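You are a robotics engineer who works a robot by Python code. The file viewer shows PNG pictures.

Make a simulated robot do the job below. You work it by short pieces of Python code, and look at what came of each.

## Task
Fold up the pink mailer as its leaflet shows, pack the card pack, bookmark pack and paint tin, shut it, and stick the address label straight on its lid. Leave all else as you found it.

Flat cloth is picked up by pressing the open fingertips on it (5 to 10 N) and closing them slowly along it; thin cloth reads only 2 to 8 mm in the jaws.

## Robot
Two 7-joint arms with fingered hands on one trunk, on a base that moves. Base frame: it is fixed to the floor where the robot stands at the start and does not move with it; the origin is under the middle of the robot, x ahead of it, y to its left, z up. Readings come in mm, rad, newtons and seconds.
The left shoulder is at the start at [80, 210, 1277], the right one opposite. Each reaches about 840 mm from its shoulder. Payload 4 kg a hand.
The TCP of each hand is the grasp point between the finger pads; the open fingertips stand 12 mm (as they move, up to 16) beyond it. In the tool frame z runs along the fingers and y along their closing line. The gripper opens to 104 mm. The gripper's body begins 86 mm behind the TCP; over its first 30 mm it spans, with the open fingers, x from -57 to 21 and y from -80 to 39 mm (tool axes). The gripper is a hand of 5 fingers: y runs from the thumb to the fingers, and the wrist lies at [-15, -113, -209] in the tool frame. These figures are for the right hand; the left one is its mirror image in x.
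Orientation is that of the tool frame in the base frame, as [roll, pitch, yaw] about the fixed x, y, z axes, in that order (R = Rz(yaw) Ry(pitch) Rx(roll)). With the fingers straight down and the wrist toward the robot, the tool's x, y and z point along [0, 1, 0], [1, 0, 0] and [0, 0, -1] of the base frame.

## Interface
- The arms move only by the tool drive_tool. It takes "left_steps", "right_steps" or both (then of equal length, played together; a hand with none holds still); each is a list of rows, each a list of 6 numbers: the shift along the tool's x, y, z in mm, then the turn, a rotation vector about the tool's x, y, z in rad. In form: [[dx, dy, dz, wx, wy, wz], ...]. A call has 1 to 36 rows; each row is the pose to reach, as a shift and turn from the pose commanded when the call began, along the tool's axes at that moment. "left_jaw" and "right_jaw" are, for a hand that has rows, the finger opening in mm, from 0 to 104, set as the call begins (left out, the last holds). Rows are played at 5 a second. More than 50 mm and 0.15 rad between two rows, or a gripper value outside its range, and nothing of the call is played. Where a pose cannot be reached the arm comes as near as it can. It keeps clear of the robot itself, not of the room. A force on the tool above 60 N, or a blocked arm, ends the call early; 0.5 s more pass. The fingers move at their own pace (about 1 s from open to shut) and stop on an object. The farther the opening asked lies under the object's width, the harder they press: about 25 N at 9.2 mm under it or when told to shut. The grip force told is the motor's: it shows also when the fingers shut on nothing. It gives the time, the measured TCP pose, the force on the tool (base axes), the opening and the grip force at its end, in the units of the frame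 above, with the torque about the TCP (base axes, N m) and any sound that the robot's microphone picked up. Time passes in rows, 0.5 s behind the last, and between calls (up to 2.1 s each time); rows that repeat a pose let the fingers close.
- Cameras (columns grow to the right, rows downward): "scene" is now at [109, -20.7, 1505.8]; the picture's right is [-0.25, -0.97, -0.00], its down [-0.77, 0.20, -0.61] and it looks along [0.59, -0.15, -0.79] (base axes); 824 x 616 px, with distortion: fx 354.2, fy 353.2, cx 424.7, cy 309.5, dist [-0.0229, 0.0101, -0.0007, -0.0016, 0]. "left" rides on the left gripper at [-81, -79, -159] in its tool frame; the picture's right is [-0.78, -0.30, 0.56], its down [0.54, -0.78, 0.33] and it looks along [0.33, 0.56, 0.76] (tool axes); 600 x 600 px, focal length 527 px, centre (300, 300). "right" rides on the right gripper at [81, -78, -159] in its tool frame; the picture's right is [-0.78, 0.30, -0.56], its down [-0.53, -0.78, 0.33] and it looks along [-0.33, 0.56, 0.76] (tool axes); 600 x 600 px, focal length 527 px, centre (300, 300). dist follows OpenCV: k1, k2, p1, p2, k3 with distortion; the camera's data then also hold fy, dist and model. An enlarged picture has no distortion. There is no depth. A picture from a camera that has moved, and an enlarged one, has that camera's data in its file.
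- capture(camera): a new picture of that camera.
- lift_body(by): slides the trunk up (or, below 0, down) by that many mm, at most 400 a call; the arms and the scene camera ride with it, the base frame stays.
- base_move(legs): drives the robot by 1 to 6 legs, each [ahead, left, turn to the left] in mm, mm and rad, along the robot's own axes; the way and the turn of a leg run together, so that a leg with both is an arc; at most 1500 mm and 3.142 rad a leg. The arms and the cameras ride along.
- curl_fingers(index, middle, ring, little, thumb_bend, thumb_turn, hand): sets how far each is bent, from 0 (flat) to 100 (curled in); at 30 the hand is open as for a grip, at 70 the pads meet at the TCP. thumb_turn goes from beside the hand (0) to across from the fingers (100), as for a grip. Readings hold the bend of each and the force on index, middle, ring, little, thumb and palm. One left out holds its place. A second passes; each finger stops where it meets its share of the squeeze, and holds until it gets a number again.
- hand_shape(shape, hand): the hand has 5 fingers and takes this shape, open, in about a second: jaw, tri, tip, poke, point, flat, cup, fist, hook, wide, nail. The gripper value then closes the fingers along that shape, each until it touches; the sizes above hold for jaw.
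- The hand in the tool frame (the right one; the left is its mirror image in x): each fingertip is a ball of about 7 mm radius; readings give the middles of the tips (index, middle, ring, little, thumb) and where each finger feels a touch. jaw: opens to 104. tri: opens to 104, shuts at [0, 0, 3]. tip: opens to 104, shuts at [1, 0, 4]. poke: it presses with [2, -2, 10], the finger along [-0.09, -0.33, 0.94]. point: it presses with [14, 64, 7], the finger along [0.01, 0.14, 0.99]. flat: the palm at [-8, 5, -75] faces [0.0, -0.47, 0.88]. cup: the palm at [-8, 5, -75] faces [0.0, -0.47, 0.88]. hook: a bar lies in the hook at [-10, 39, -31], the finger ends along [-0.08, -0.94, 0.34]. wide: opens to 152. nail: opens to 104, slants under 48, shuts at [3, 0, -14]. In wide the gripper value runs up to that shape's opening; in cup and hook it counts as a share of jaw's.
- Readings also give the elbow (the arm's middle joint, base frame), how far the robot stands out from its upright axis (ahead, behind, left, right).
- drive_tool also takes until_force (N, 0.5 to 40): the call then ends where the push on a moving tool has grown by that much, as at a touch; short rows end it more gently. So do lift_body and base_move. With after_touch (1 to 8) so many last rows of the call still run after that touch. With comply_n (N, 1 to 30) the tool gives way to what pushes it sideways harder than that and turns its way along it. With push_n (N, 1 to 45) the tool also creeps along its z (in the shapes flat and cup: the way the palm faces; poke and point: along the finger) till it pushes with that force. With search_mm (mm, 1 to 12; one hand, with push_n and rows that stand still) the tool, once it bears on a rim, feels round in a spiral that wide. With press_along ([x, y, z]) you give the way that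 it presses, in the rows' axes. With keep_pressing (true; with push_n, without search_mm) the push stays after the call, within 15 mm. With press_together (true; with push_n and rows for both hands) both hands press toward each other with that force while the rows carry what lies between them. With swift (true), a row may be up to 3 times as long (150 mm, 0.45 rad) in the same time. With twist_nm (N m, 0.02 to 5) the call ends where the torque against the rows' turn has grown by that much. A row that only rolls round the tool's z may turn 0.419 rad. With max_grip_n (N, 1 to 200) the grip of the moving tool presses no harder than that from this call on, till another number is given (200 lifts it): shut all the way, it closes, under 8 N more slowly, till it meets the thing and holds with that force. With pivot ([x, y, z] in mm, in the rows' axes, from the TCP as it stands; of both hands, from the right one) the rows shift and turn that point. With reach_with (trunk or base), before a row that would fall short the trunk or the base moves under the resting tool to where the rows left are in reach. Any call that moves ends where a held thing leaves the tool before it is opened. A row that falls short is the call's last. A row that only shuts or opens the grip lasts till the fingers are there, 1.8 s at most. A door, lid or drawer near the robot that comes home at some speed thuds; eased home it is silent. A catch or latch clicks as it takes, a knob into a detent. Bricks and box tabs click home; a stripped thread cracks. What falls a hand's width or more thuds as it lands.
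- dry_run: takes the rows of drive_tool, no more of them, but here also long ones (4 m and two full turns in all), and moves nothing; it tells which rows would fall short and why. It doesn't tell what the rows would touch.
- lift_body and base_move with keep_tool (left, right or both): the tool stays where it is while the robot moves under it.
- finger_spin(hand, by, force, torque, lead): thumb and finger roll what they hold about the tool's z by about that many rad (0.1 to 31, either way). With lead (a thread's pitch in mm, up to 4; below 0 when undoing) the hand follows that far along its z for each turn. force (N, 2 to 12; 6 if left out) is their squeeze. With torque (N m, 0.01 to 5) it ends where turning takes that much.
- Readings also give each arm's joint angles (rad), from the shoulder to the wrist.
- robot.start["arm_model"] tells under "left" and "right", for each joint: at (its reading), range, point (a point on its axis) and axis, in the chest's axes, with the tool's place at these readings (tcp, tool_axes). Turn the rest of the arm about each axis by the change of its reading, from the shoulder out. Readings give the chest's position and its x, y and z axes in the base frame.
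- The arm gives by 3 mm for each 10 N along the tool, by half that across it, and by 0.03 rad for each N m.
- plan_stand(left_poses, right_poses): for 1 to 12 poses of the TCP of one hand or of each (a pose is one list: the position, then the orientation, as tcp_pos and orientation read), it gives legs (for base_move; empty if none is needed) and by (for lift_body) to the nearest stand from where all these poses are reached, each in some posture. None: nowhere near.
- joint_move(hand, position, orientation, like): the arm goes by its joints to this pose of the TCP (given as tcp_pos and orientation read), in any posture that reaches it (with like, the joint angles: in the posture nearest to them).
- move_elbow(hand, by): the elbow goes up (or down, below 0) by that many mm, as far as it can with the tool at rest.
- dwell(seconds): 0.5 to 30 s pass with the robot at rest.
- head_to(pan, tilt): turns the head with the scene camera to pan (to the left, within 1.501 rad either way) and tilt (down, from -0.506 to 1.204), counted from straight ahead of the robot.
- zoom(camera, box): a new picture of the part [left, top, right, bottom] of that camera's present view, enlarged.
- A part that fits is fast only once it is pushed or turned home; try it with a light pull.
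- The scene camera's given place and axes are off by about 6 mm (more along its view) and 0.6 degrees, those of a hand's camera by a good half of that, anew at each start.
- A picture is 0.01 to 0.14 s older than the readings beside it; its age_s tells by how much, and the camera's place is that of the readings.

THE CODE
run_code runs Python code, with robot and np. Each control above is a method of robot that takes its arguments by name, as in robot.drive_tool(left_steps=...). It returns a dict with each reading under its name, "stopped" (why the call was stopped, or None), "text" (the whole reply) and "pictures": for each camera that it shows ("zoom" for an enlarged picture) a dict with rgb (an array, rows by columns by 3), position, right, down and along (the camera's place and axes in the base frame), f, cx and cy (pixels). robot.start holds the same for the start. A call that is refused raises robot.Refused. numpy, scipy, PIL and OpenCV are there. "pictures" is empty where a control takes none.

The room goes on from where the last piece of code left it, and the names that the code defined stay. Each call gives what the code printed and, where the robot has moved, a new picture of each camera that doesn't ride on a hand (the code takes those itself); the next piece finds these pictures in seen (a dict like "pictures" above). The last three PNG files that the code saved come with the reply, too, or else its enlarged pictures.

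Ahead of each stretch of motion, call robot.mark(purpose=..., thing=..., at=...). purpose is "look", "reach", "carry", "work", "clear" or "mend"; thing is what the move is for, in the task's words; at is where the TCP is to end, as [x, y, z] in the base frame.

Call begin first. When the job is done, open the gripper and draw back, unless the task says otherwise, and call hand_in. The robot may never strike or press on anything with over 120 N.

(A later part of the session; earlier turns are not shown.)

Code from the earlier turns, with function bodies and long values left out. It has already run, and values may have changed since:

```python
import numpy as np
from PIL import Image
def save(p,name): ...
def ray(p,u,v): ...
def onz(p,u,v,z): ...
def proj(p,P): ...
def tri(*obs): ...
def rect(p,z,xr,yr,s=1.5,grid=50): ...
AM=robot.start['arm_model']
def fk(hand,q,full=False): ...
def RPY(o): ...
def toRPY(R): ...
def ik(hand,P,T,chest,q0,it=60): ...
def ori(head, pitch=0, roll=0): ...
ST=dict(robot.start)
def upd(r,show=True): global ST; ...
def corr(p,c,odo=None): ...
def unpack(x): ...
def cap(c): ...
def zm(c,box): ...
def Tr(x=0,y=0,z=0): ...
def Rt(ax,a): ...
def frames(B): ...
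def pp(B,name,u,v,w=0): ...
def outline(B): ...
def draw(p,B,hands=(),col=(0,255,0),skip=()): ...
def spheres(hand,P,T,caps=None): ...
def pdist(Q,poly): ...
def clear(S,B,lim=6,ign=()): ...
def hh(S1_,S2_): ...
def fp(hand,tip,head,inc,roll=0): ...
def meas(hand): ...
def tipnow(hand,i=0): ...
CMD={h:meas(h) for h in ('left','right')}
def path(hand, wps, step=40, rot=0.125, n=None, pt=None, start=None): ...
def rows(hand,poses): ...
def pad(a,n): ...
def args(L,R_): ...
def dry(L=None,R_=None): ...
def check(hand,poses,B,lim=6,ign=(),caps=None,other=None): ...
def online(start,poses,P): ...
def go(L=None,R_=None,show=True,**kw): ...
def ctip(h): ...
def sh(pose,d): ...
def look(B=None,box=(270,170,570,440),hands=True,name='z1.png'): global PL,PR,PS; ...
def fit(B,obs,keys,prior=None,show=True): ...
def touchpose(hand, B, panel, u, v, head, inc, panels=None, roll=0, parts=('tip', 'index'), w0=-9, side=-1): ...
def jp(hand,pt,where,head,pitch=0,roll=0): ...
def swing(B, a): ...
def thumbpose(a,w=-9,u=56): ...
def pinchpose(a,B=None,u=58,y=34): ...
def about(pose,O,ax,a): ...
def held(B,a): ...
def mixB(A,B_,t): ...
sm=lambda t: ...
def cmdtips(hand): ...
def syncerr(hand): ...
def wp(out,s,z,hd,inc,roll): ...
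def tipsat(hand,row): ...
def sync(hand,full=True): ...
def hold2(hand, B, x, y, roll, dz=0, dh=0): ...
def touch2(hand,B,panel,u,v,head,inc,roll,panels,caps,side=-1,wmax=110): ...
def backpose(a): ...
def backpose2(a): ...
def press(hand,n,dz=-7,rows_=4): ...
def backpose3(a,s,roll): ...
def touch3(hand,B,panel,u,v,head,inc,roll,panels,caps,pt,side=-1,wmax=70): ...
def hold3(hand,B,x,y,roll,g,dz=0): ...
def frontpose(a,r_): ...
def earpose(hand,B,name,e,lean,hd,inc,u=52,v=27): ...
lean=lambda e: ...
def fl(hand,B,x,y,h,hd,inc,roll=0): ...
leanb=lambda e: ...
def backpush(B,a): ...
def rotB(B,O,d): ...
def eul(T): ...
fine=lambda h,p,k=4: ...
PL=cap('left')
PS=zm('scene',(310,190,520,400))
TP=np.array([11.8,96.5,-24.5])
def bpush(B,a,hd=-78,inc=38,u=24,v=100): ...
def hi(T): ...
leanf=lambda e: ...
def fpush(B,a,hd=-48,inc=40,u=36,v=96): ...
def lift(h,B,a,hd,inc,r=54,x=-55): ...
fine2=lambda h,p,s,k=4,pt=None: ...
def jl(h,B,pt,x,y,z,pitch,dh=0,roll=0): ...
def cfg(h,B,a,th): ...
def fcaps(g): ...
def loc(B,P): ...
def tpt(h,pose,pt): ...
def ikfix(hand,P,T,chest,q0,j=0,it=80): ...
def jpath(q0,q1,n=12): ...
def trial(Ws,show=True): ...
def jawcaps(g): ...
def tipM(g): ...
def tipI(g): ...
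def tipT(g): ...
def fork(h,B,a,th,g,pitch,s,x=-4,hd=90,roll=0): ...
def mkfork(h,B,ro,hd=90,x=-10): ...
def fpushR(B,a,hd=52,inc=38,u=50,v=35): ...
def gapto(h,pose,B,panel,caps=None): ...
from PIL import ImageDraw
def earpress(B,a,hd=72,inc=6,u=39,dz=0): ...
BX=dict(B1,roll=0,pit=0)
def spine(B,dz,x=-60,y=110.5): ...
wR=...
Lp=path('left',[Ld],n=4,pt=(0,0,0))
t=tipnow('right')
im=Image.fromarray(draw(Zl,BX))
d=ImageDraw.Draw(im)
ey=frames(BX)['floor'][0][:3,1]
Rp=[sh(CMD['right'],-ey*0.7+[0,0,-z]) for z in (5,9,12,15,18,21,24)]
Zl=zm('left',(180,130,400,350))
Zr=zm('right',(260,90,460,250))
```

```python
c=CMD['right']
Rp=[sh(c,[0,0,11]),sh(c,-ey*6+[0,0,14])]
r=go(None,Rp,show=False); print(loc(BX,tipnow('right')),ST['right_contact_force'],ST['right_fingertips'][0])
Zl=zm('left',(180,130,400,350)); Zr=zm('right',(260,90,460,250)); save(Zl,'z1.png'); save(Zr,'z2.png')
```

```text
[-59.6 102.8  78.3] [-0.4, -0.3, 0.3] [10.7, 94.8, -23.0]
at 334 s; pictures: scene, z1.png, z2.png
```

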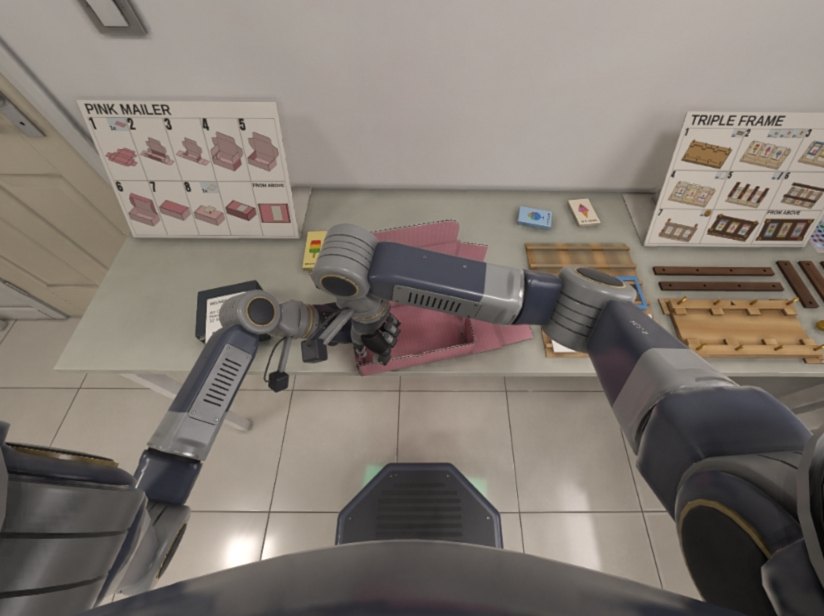

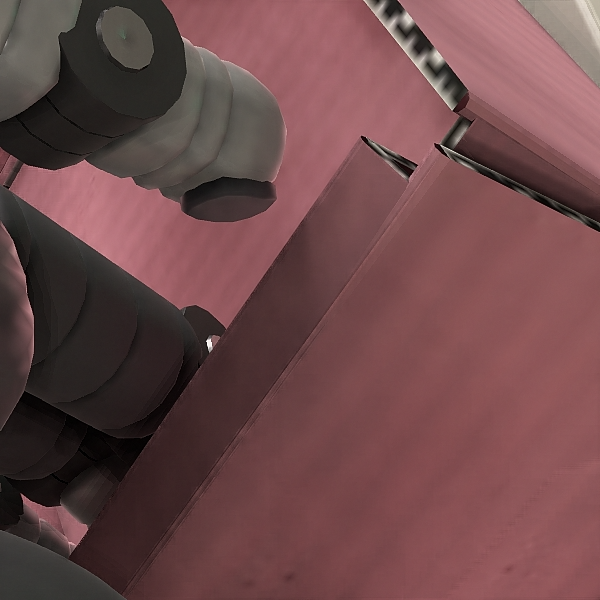

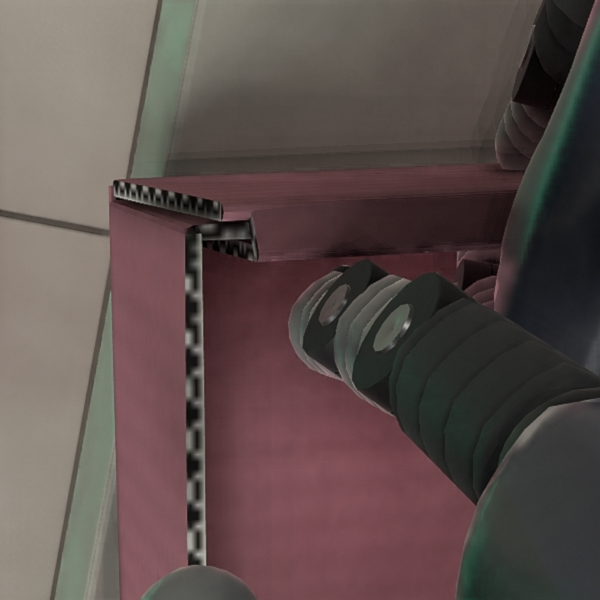

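```python
c=CMD['right']
r=go(None,[sh(c,ey*2.5+[0,0,4]),sh(c,ey*7+[0,0,3.5])],show=False); print(loc(BX,tipnow('right')),ST['right_contact_force'],ST['right_fingertips'][0])
Zl=zm('left',(180,130,400,350)); Zr=zm('right',(260,90,460,250)); save(Zl,'z1.png'); save(Zr,'z2.png')
```

```text
[-59.9 110.8  83.3] [0.6, 0.5, 0.4] [11.6, 95.8, -24.0]
at 335 s; pictures: scene, z1.png, z2.png
```

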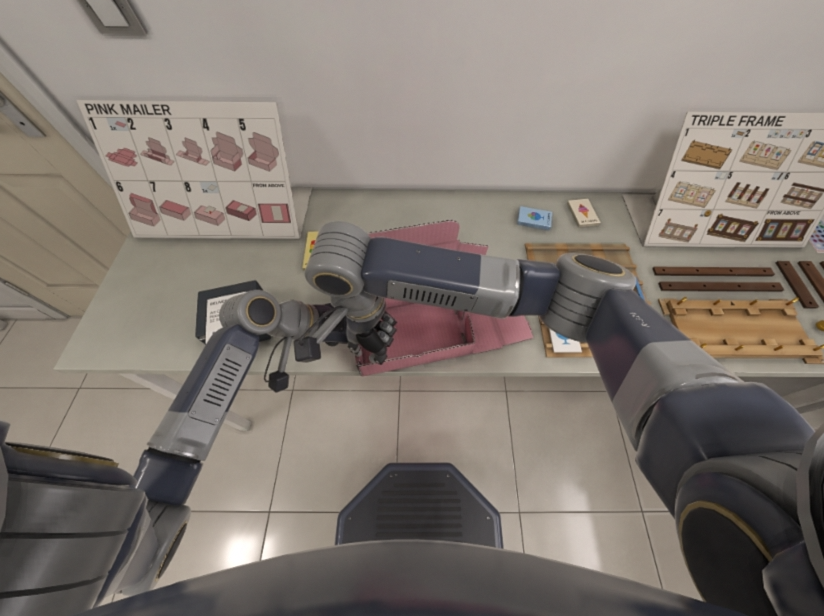

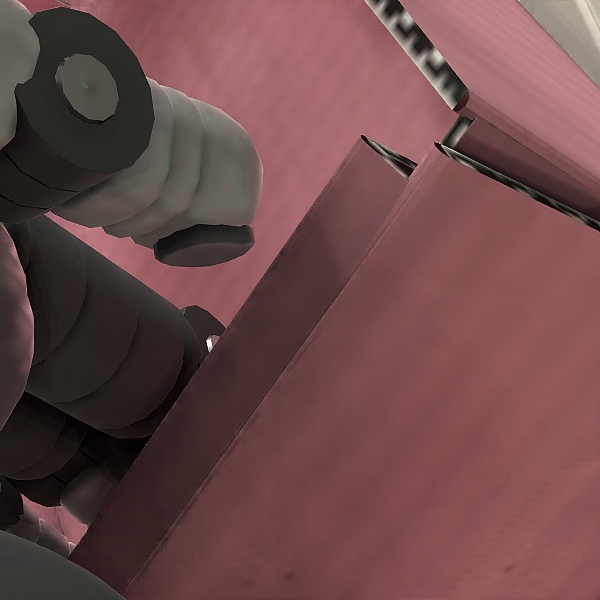

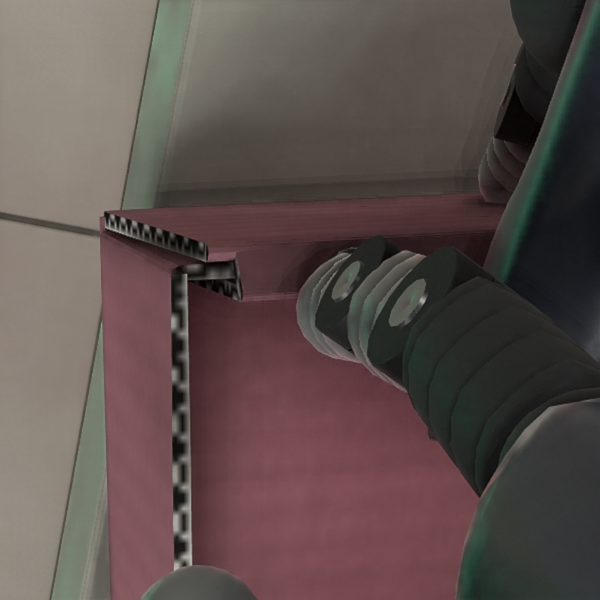

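```python
c=CMD['right']
Rp=[sh(c,-ey*y+[0,0,-z]) for y,z in ((0,4),(0.5,7),(2,10),(3.5,13),(5,16),(6.5,19))]
r=go(None,Rp,until_force=22)
print(ST['right_fingertips'][0],loc(BX,tipnow('right')))
Zl=zm('left',(180,130,400,350)); Zr=zm('right',(260,90,460,250)); save(Zl,'z1.png'); save(Zr,'z2.png')
```

```text
t 336.8 stopped: stopped in row 6 (right hand): the force on the tool changed by as much as was asked; the commanded pose now lies on the row's line, as far along as the tool got
left [541.4, -298.9, 808.8] [3.087, -0.285, 0.084] F [-0.4, -0.9, 1.9] gap 12.0 ff [10.9, 7.7, 1.0, 0.1, 19.0, 0.0]
right [454.9, -399.7, 904.2] [-2.43, 0.061, 2.676] F [0.8, 0.2, 0.6] gap 51.1 ff [1.1, 0.1, 0.0, 0.0, 0.1, 0.0]
  > left_touch: [[-6.2, 6.9, 1.9], [9.8, 3.3, 2.5], [26.3, 4.6, -1.7], -, [0.2, -1.7, 0.7]]
  > right_touch: [[11.1, 101.5, -21.1], -, -, -, -]
  > right joints allow a turn about the tool's z of: [1.571, -1.571]
  > stopped in row 6 (right hand): the force on the tool changed by as much as was asked; the commanded pose now lies on the row's line, as far along as the tool got
  right tip [ 488.8 -317.7  859.4] err 9.5 q [-0.04, 1.0, -1.38, 1.49, 0.94, -1.77, 0.33]
[9.3, 96.0, -24.2] [-56.7 110.3  76.4]
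at 337 s; pictures: scene, z1.png, z2.png
```

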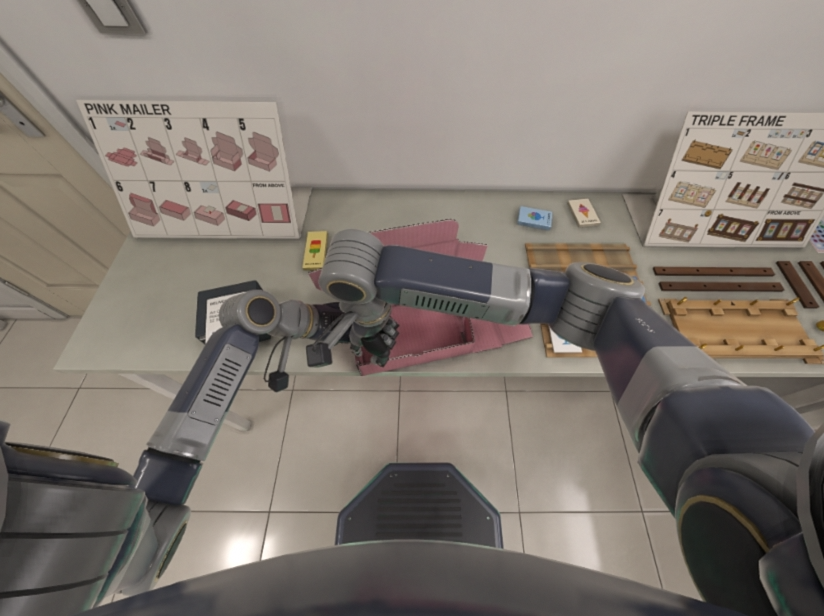

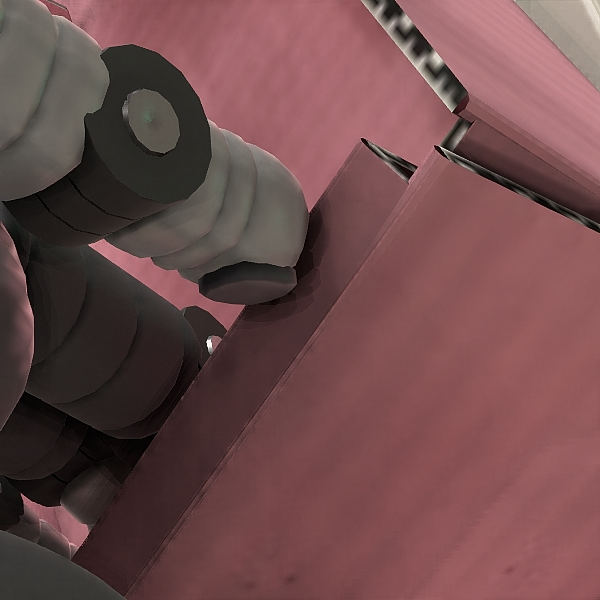

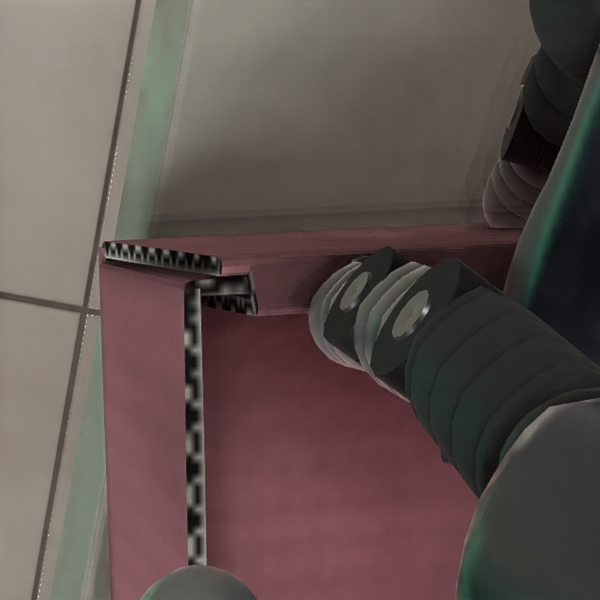

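```python
r=go([sh(CMD['left'],(0,0,-1))],None,max_grip_n=7)
print(ST['left_fingertips'],ST['left_grasp_force'])
sync('right')
pa=np.array([0,0,-1.])-0.3*ey; pa/=np.linalg.norm(pa)
c=CMD['right']
r=go(None,[sh(c,pa*k) for k in (3,6,8,8,8,8,8)],push_n=25,press_along=list(map(float,c[1].T@pa)),keep_pressing=True)
print(ST['right_fingertips'][0],loc(BX,tipnow('right')))
Zl=zm('left',(180,130,400,350)); Zr=zm('right',(260,90,460,250)); save(Zl,'z1.png'); save(Zr,'z2.png')
```

```text
t 337.5 stopped: None
left [541.4, -299.2, 808.5] [3.083, -0.284, 0.087] F [0.9, -2.0, 2.1] gap 13.4 ff [4.8, 4.2, 0.1, 0.0, 7.0, 0.0]
right [454.0, -399.5, 905.6] [-2.425, 0.058, 2.675] F [-1.4, 0.7, 1.6] gap 52.2 ff [1.8, 0.0, 0.0, 0.1, 0.0, 0.0]
  > left_touch: [[-6.6, 6.9, 2.3], [10.5, 5.0, 1.9], -, -, [0.2, -1.9, 1.3]]
  > right_touch: [[12.4, 99.1, -20.2], -, -, -, -]
  > left joints allow a turn about the tool's z of: [0.175, -2.094]
  left tip [ 537.  -311.8  804.8] err 3.4 q [-1.69, -0.39, 1.48, 1.64, 1.03, -1.17, -1.48]
[[-6.3, 12.0, 2.7], [10.8, 9.3, 2.1], [26.8, 9.5, 0.2], [41.7, 10.7, -12.0], [-1.1, -7.4, 1.1]] 8.5
sync right [0.5 0.3 0.4] 0.050
t 339.4 stopped: None
left [541.3, -298.0, 808.6] [3.083, -0.285, 0.085] F [1.0, 1.8, 0.9] gap 9.1 ff [1.5, 1.8, 0.0, 0.0, 5.0, 0.1]
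right [456.2, -400.4, 892.1] [-2.504, 0.043, 2.695] F [-4.4, 0.5, 22.6] gap 56.1 ff [22.9, 0.1, 0.0, 0.0, 0.0, 0.1]
  > left_mean force: [-0.46, 2.37, 1.03]
  > left_touch: [[-5.8, 4.6, 3.1], [10.5, 1.8, 2.7], -, -, [1.1, -6.0, 2.2]]
  > right_mean force: [-3.31, 0.84, 19.39]
  > right_still pressing with: 25
  > right_touch: [[13.4, 107.9, -30.6], -, -, -, -]
  > right joints allow a turn about the tool's z of: [1.571, -1.571]
  > heard: click, click
  right tip [ 491.3 -307.3  856.5] err 5.9 q [0.03, 0.95, -1.41, 1.53, 0.9, -1.69, 0.29]
[10.1, 100.6, -30.7] [-51.9 119.8  73.5]
at 339 s; pictures: scene, z1.png, z2.png
```

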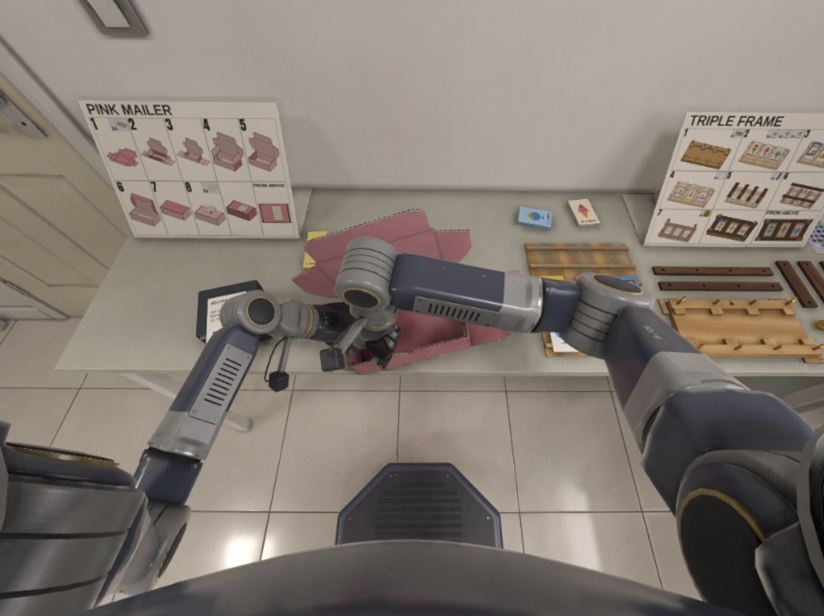

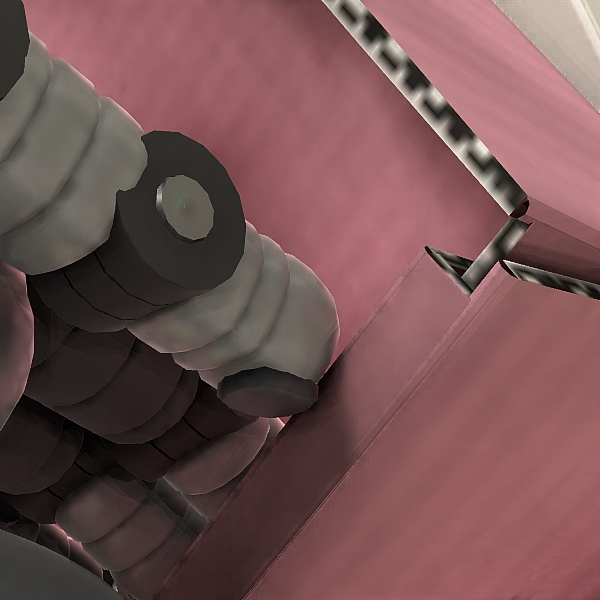

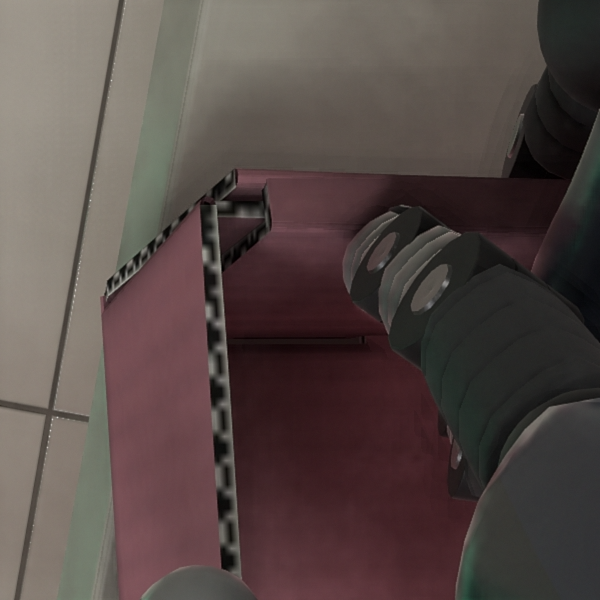

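```python
sync('right')
c=CMD['right']; print(c[0],meas('right')[0])
Rp=[sh(c,-ey*y+[0,0,z]) for y,z in ((3,2),(6,5),(8,9),(9,14),(9,20),(9,30))]
robot.mark(purpose='clear',thing='left wall spine',at=[float(v) for v in Rp[-1][0]])
r=go(None,Rp)
look(BX,(310,190,520,400))
Zr=zm('right',(260,90,460,250)); save(Zr,'z3.png')
```

```text
sync right [  1.2  -3.8 -13.1] 0.000
[ 456.1 -406.5  884.2] [ 456.2 -400.4  892.1]
t 341.6 stopped: None
left [541.5, -298.8, 807.7] [3.083, -0.284, 0.085] F [0.0, -0.6, 1.4] gap 10.3 ff [2.0, 3.1, 0.0, 0.0, 4.5, 0.1]
right [457.9, -414.7, 914.5] [-2.423, 0.062, 2.677] F [0.2, 0.1, 0.1] gap 50.9 ff [0.1, 0.1, 0.1, 0.1, 0.1, 0.1]
  > left_touch: [[-6.5, 6.7, 2.0], [10.5, 3.8, 2.8], -, -, [1.7, -4.4, 3.2]]
  > right joints allow a turn about the tool's z of: [1.745, -1.745]
  right tip [ 489.4 -331.5  868.6] err 0.7 q [0.01, 1.0, -1.37, 1.54, 0.94, -1.81, 0.31]
at 342 s; pictures: scene, z1.png, z2.png, z3.png
```

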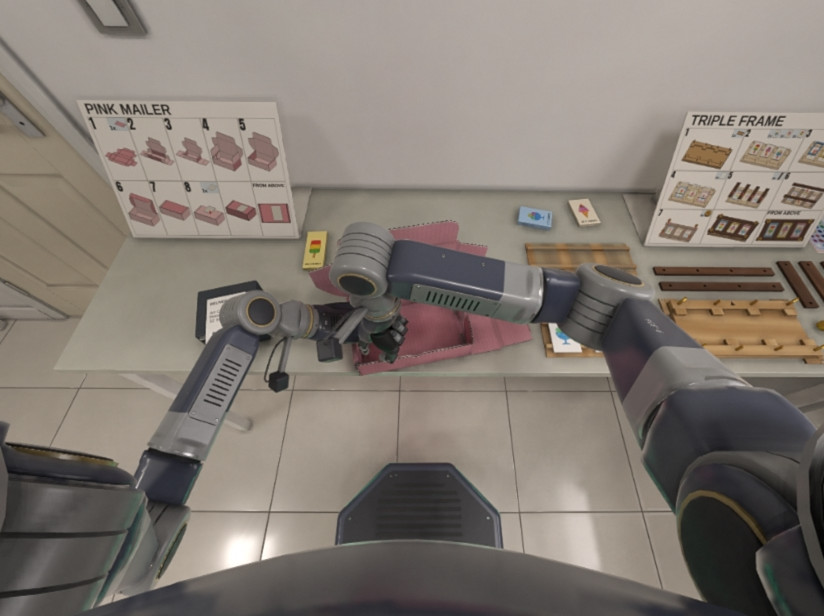

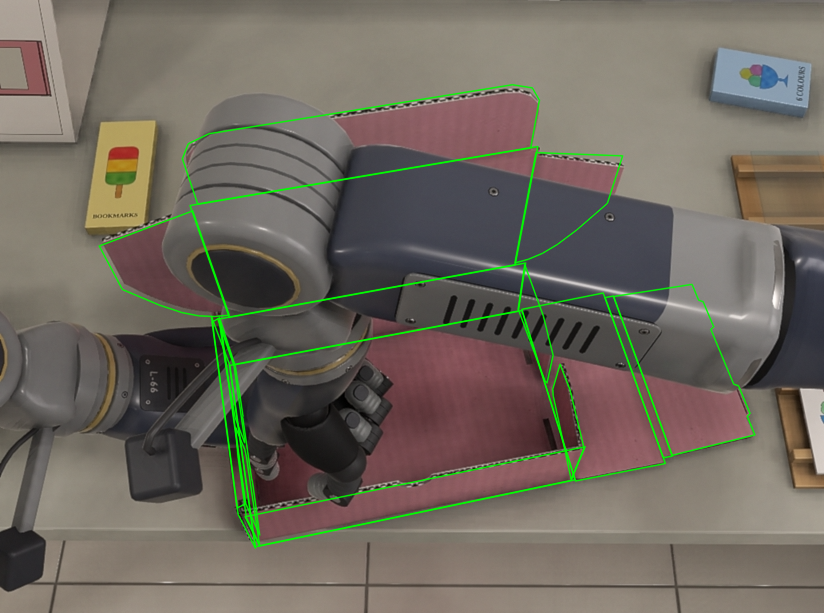

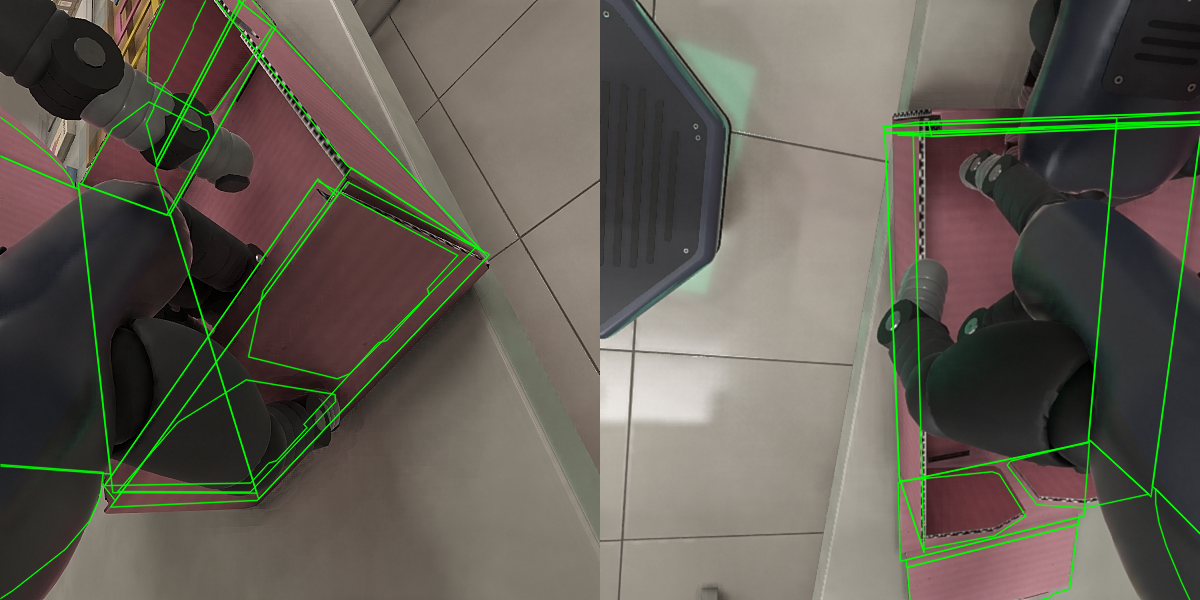

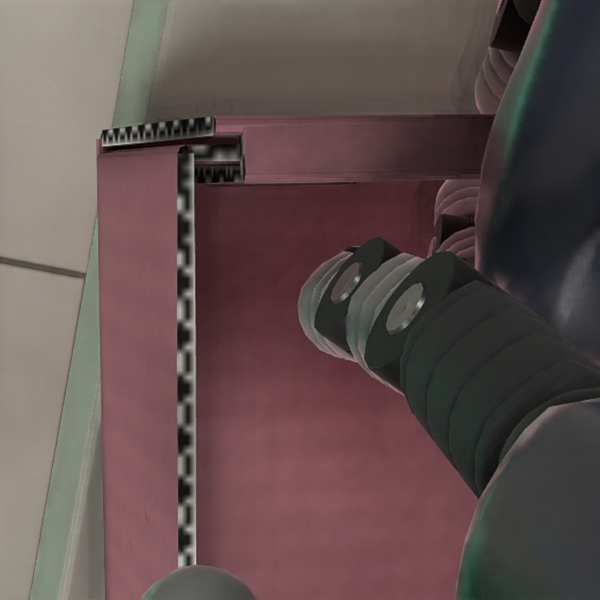

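```python
BX=dict(BX,spL=90,inL=90,outL=89,y=BX['y']+1.5)
piv=meas('left')[0]
def moved(dx,dy,rot):
    B=rotB(BX,piv,rot); B['x']+=dx; B['y']+=dy
    return sh(about(CMD['left'],piv,(0,0,1),rot),(dx,dy,1.5)),B
for dx,dy,rot in ((-28,0,-13),(-20,5,-15),(-15,10,-16),(-25,10,-15)):
    e,B2=moved(dx,dy,rot)
    print(dx,dy,rot,[round(B2[k],1) for k in('x','y','yaw')],pp(B2,'outR',55,-76).round(),pp(B2,'inR',68,70).round(),robot.dry_run(**args(path('left',[e],n=5,pt=(0,0,0)),None))['text'].split('\n')[0][:120])
e,B2=moved(-25,10,-15)
A=[-10,0,15,30,45,60,75,85,91]
def liftset(B,hd0=22,hd1=42): return [lift('right',B,a,np.interp(a,[0,90],[hd0,hd1]),np.interp(a,[0,90],[8,20])) for a in A]
oR=liftset(B2)
for a,o in zip(A,oR): print(a,np.round(o[0][0]+o[0][1]@TP),o[1])
u0=oR[0][0]
wR=[sh(CMD['right'],(-15,-40,25)),fl('right',B2,-125,-70,85,48,42),fl('right',B2,-125,-160,10,32,20),sh(u0,(-30,0,0)),u0]
Rp=path('right',wR,step=45,rot=0.14); Rq=path('right',[o[0] for o in oR[1:]],step=14,start=Rp[-1])
print(len(Rp),len(Rq)); dry(None,Rp+Rq)
```

```text
-28 0 -13 [np.float64(514.6), np.float64(-414.3), -0.2] [ 438. -585.  783.] [ 584. -673.  783.] every row is in reach
-20 5 -15 [np.float64(518.5), np.float64(-409.2), -2.2] [ 436. -577.  783.] [ 579. -671.  783.] every row is in reach
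-15 10 -16 [np.float64(521.5), np.float64(-404.2), -3.2] [ 436. -571.  783.] [ 577. -667.  783.] every row is in reach
-25 10 -15 [np.float64(513.5), np.float64(-404.2), -2.2] [ 431. -572.  783.] [ 574. -666.  783.] every row is in reach
-10 [ 452. -567.  751.] ('index', 'outR', [62.0, -77.0])
0 [ 452. -572.  762.] ('index', 'outR', [64.0, -77.0])
15 [ 452. -575.  779.] ('index', 'outR', [68.0, -76.0])
30 [ 452. -572.  798.] ('index', 'outR', [71.0, -75.0])
45 [ 452. -564.  814.] ('index', 'outR', [67.0, -68.0])
60 [ 453. -552.  826.] ('tip', 'outR', [54.0, -56.0])
75 [ 453. -540.  833.] ('tip', 'outR', [54.0, -56.0])
85 [ 454. -531.  836.] ('tip', 'outR', [54.0, -56.0])
91 [ 454. -526.  837.] ('tip', 'outR', [54.0, -56.0])
12 8
right hand would fall short: row 6, 7, 8, 9, 10, 11, 12, 13, 14, 15, 16, 17, 18, 19, 20 (row 6: joint 3 at its end (1 is at the shoulder); short by 14.0 mm and 0.052 rad; another posture of the arm reaches the last pose; with reach_with the robot looks for a place from which the rows are in reach)
right fingertips at the last pose, as now bent (base frame): [[454.0, -525.0, 836.0], [384.0, -610.0, 855.0], [392.0, -625.0, 860.0], [400.0, -634.0, 864.0], [399.0, -563.0, 829.0]]
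at 342 s; pictures: scene
```

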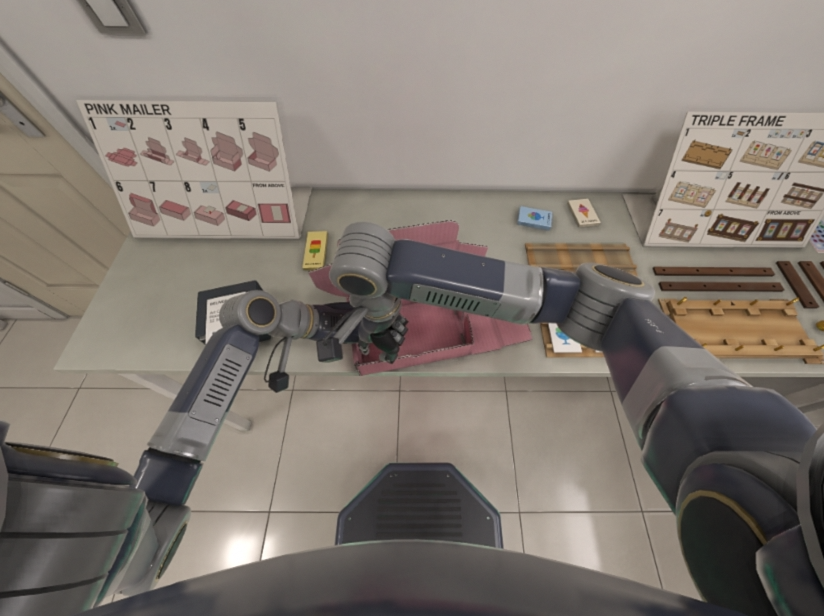

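```python
e,B2=moved(-20,5,-15)
def tryR(W,oR,tag=''):
    Rp=path('right',W,step=48,rot=0.145); Rq=path('right',[oR[i][0] for i in (2,4,6,8)],step=40,start=Rp[-1])
    tx=robot.dry_run(**args(None,Rp+Rq))['text'].split('\n')[0]; print(tag,len(Rp),len(Rq),tx[:140]); return Rp
for hd0 in (25,40):
    oR=liftset(B2,hd0,45); u0=oR[0][0]; back_=u0[1][:,1]*[1,1,0]; back_/=np.linalg.norm(back_)
    pre_u=sh(u0,(-32,-10,2))
    tryR([fl('right',B2,-20,-40,110,72,40),fl('right',B2,-110,-110,75,60,30),fl('right',B2,-120,-170,10,hd0+8,16),pre_u,u0],oR,'a%d'%hd0)
    tryR([fl('right',B2,-30,20,105,68,35),fl('right',B2,-115,0,90,55,30),fl('right',B2,-120,-120,30,hd0+10,18),pre_u,u0],oR,'b%d'%hd0)
    tryR([fl('right',B2,-30,30,110,55,20),fl('right',B2,-100,-70,95,45,12),fl('right',B2,-120,-160,20,hd0+5,10),pre_u,u0],oR,'c%d'%hd0)
```

```text
a25 15 4 right hand would fall short: row 9, 10, 11, 12, 13, 14, 15, 16, 17, 18, 19 (row 9: joint 1, 3 at its end (1 is at the shoulder); short by 18
b25 15 4 right hand would fall short: row 9, 10, 11, 12, 13, 14, 15, 16, 17, 18, 19 (row 9: joint 3 at its end (1 is at the shoulder); short by 21.0 
c25 16 4 right hand would fall short: row 9, 10, 11, 12, 13, 14, 15, 16, 17, 18, 19, 20 (row 9: joint 3 at its end (1 is at the shoulder); short by 1
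a40 13 4 right hand would fall short: row 9, 10, 11, 12, 13, 14, 15, 16, 17 (row 9: joint 1, 3 at its end (1 is at the shoulder); short by 35.0 mm an
b40 15 4 right hand would fall short: row 9, 10, 11, 12, 13, 14, 15, 16, 17, 18, 19 (row 9: joint 3 at its end (1 is at the shoulder); short by 22.0 
c40 16 4 right hand would fall short: row 9, 10, 11, 12, 13, 14, 15, 16, 17, 18, 19, 20 (row 9: joint 3 at its end (1 is at the shoulder); short by 1
at 342 s; pictures: scene
```

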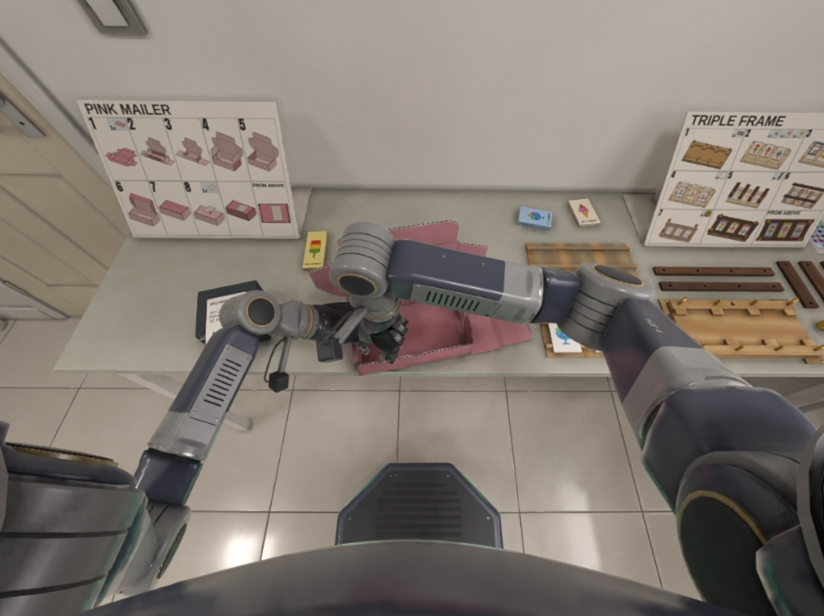

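```python
e,B2=moved(-20,5,-15)
mid=fl('right',B2,-75,-95,100,62,30)
Rp=path('right',[sh(CMD['right'],(-8,-35,22)),mid],step=42,rot=0.13)
n=len(Rp)
Lp=[CMD['left']]*2+path('left',[e],n=n-2,pt=(0,0,0))
Bs=[BX,BX]+[dict(rotB(BX,piv,-15*t),x=rotB(BX,piv,-15*t)['x']-20*t,y=rotB(BX,piv,-15*t)['y']+5*t) for t in np.linspace(0,1,n-1)[1:]]
check('right',Rp,Bs,lim=20); print(n,[hh(spheres('right',*a),spheres('left',*b,jawcaps(8)))[0] for a,b in zip(Rp,Lp)])
tx=robot.dry_run(**args(Lp,Rp))['text']; print(tx)
if tx.startswith('every'):
    robot.mark(purpose='carry',thing='pink mailer: right side wall over the table edge',at=[float(v) for v in e[0]])
    r=go(Lp,Rp,max_grip_n=15)
    look(B2,(310,210,520,420))
```

```text
right 7 rows; near: {} 
7 [41, 68, 95, 120, 140, 159, 176]
every row is in reach
left fingertips at the last pose, as now bent (base frame): [[515.0, -305.0, 806.0], [530.0, -305.0, 810.0], [544.0, -309.0, 818.0], [556.0, -308.0, 833.0], [523.0, -284.0, 807.0]]
right fingertips at the last pose, as now bent (base frame): [[440.0, -501.0, 882.0], [406.0, -601.0, 919.0], [419.0, -610.0, 925.0], [430.0, -616.0, 929.0], [401.0, -555.0, 887.0]]
t 344.4 stopped: None
left [521.2, -295.3, 809.4] [3.081, -0.283, -0.175] F [0.0, 0.0, -0.9] gap 8.3 ff [7.6, 5.2, 0.0, 0.0, 12.6, 0.0]
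right [403.4, -592.7, 862.0] [-3.102, -0.002, 2.615] F [0.4, 0.4, -0.4] gap 50.9 ff [0.0, 0.0, 0.0, 0.0, 0.0, 0.1]
  > left_touch: [[-7.0, 7.5, 3.5], [9.7, 3.8, 2.7], -, -, [0.3, -4.3, 1.9]]
  > left joints allow a turn about the tool's z of: [0.0, -4.014]
  > right joints allow a turn about the tool's z of: [0.524, -4.363]
  left tip [ 513.2 -305.9  804.6] err 3.4 q [-1.78, -0.49, 1.52, 1.58, 1.2, -1.29, -1.7]
  right tip [ 442.  -502.6  882.4] err 2.4 q [1.63, 1.12, -2.32, 2.16, 0.95, -0.71, -0.33]
at 344 s; pictures: scene, z1.png, z2.png
```

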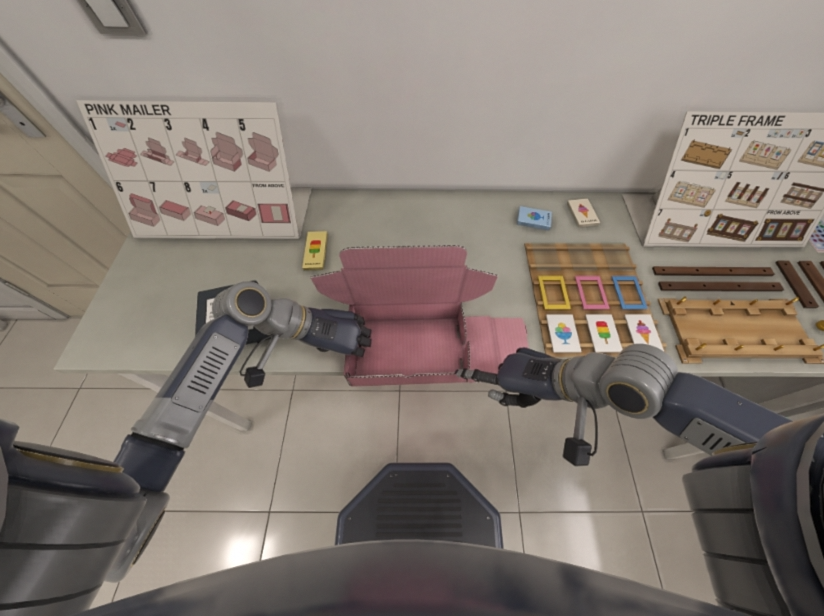

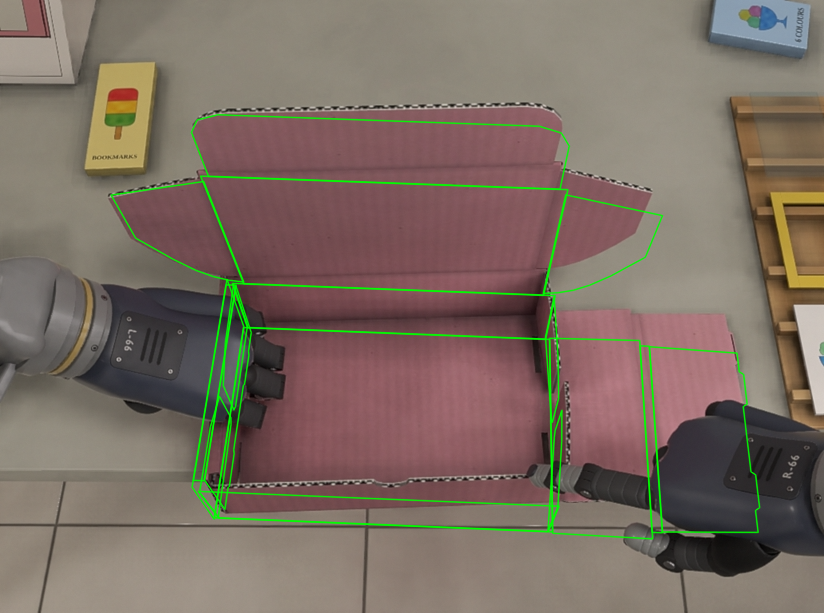

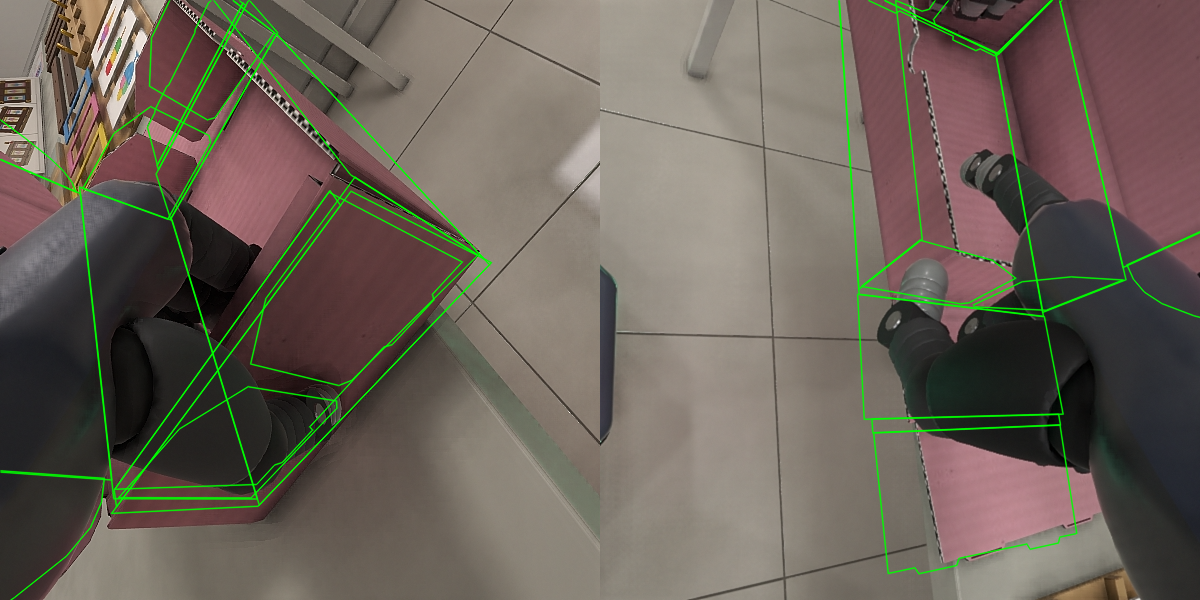

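```python
obs=[(PS,'lid',145,105,198,171),(PS,'lid',145,-105,560,163),(PS,'back',68,113,224,280),(PS,'back',68,-113,548,271),(PS,'floor',-74,116,225,513),(PS,'front',68,-113,211,485),(PS,'inR',65.5,68.5,724,315),(PS,'outR',68,76,632,309),(PS,'eFR',70,50,568,383),
(PL,'floor',-74,116,479,251),(PL,'front',68,-113,336,155),(PL,'outL',68,76,332,173),(PL,'outL',68,-76,108,527),(PL,'floor',74,116,268,521),(PR,'front',68,113,357,252),(PR,'inR',65.5,-68.5,344,562)]
B1=fit(dict(B2,yaw=2,x=524),obs,['x','y','yaw','roll','outL','front','back','lid','eFR'])
Image.fromarray(draw(PS,B1)).save('z1.png')
BX=dict(B1,roll=0)
B3=dict(BX,x=BX['x']-18)
print(pp(B3,'outR',55,-76),ST['chest position'])
def scan(h,pose,chest,qs):
    out=[]
    lo,hi=np.array(AM[h]['range']).T
    for q1_ in np.arange(-1.8,1.85,0.2):
        q,e=ikfix(h,*pose,chest,[q1_]+list(qs),it=40)
        m=np.min(np.minimum(q-lo,hi-q))
        if e<1 and q[1]>0: out.append((round(m,2),q.round(2).tolist()))
    return max(out) if out else None
for back in (90,130,170):
    ch=np.array(ST['chest position'])-[back,0,0]
    for hd0 in (25,40):
        oR=liftset(B3,hd0,45); u0=oR[0][0]
        print(back,hd0,[scan('right',p,ch,[0.7,-2.0,1.7,1.0,-0.9,-0.5]) for p in (sh(u0,(-30,-10,0)),oR[4][0],oR[-1][0])])
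```

```text
{'x': 529.5, 'y': -409.8, 'yaw': 2.7, 'roll': 0.4, 'outL': 89.7, 'front': 84.8, 'back': 91.0, 'lid': 4.4, 'eFR': 82.9} res [1.7 0.8 0.8 1.4 1.8 3.8 0.4 2.8 0.2 2.5 0.9 1.  0.2 4.2 3.7 5.4]
[ 443.8 -584.3  783. ] [125.0, -432.3, 1259.2]
90 25 [None, (np.float64(0.1), [1.6, 1.01, -2.46, 1.66, 1.43, -0.03, -0.71]), (np.float64(0.27), [1.6, 0.92, -2.23, 1.75, 1.2, -0.47, -0.61])]
90 40 [(np.float64(0.07), [1.8, 0.76, -2.44, 1.27, 2.62, -0.44, -2.24]), (np.float64(0.22), [1.6, 0.98, -2.35, 1.58, 2.03, -0.25, -1.4]), (np.float64(0.27), [1.6, 0.92, -2.23, 1.75, 1.2, -0.47, -0.61])]
130 25 [(np.float64(0.04), [1.8, 0.72, -2.53, 1.36, 0.42, 0.18, 0.11]), (np.float64(0.27), [1.6, 0.87, -2.27, 1.57, 1.45, -0.23, -0.82]), (np.float64(0.43), [1.4, 0.97, -2.14, 1.65, 1.3, -0.43, -0.58])]
130 40 [(np.float64(0.14), [1.6, 0.76, -2.34, 1.2, 2.73, -0.42, -2.24]), (np.float64(0.27), [1.6, 0.81, -2.12, 1.49, 1.69, -0.46, -1.19]), (np.float64(0.43), [1.4, 0.97, -2.14, 1.65, 1.3, -0.43, -0.58])]
170 25 [(np.float64(0.17), [1.6, 0.71, -2.4, 1.29, 0.54, 0.16, 0.09]), (np.float64(0.38), [1.4, 0.91, -2.18, 1.47, 1.58, -0.2, -0.82]), (np.float64(0.47), [1.4, 0.67, -1.8, 1.52, 1.2, -0.75, -0.79])]
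170 40 [(np.float64(0.27), [1.6, 0.57, -2.01, 1.1, 2.1, -0.56, -1.85]), (np.float64(0.47), [1.4, 0.84, -2.03, 1.37, 1.8, -0.44, -1.2]), (np.float64(0.47), [1.4, 0.67, -1.8, 1.52, 1.2, -0.75, -0.79])]
at 344 s; pictures: z1.png
```

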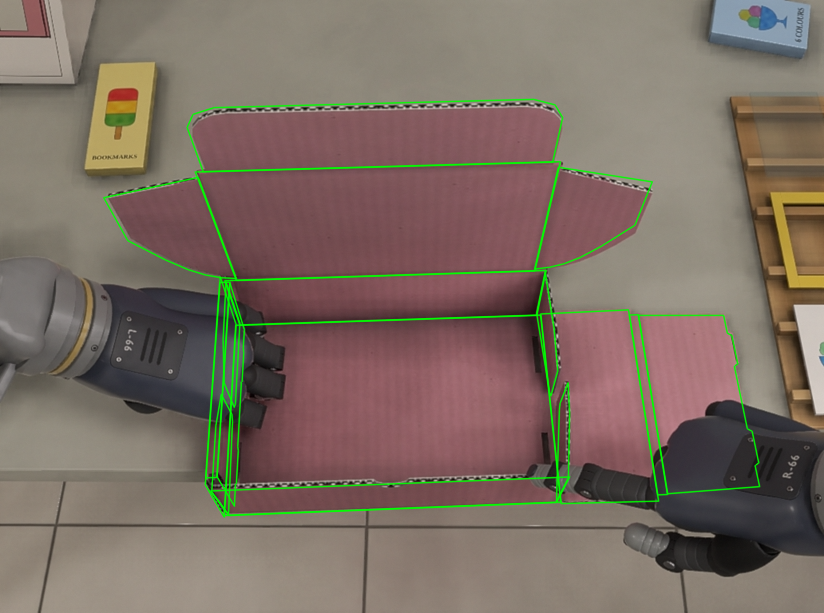

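```python
e=sh(CMD['left'],(-24,0,0))
robot.mark(purpose='carry',thing='pink mailer: right side wall over the table edge',at=[float(v) for v in e[0]])
r=go(path('left',[e],n=3,pt=(0,0,0)),None)
BX['x']-=24
robot.mark(purpose='mend',thing='left arm posture',at=[float(v) for v in e[0]])
r=upd(robot.move_elbow(hand='left',by=-60))
print(ST['left_joint angles'],ST['left_elbow'],ST['chest position'])
```

```text
t 345.4 stopped: None
left [497.8, -294.8, 810.3] [3.083, -0.284, -0.174] F [0.6, -0.3, 0.2] gap 8.3 ff [7.7, 4.9, 0.1, 0.2, 12.6, 0.0]
right [403.3, -592.8, 861.6] [-3.102, -0.002, 2.615] F [-1.1, -0.5, -0.8] gap 50.9 ff [0.0, 0.0, 0.0, 0.1, 0.0, 0.0]
  > left_touch: [[-7.0, 7.0, 2.8], [10.3, 4.4, 2.9], -, -, [-0.3, -4.5, 1.9]]
  > left joints allow a turn about the tool's z of: [0.175, -1.92]
  left tip [ 489.9 -305.4  805.5] err 4.1 q [-1.6, -0.47, 1.38, 1.66, 1.17, -1.3, -1.71]
t 346.4 stopped: None
left [498.0, -294.8, 810.1] [3.091, -0.281, -0.176] F [0.4, 1.0, -1.0] gap 8.3 ff [7.5, 5.0, 0.0, 0.1, 12.5, 0.0]
right [403.4, -593.2, 861.6] [-3.106, -0.001, 2.615] F [0.6, -0.1, -0.2] gap 50.9 ff [0.0, 0.0, 0.0, 0.0, 0.0, 0.0]
  > left_touch: [[-6.4, 7.3, 3.5], [11.3, 4.3, 3.3], -, -, [1.0, -3.9, 3.2]]
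  > left hand out of reach, approached as far as the arm can: row 1
[-1.506, -0.22, 1.515, 1.66, 0.956, -1.52, -1.831] [179.6, -155.5, 965.4] [124.7, -432.8, 1260.4]
at 346 s; pictures: scene
```

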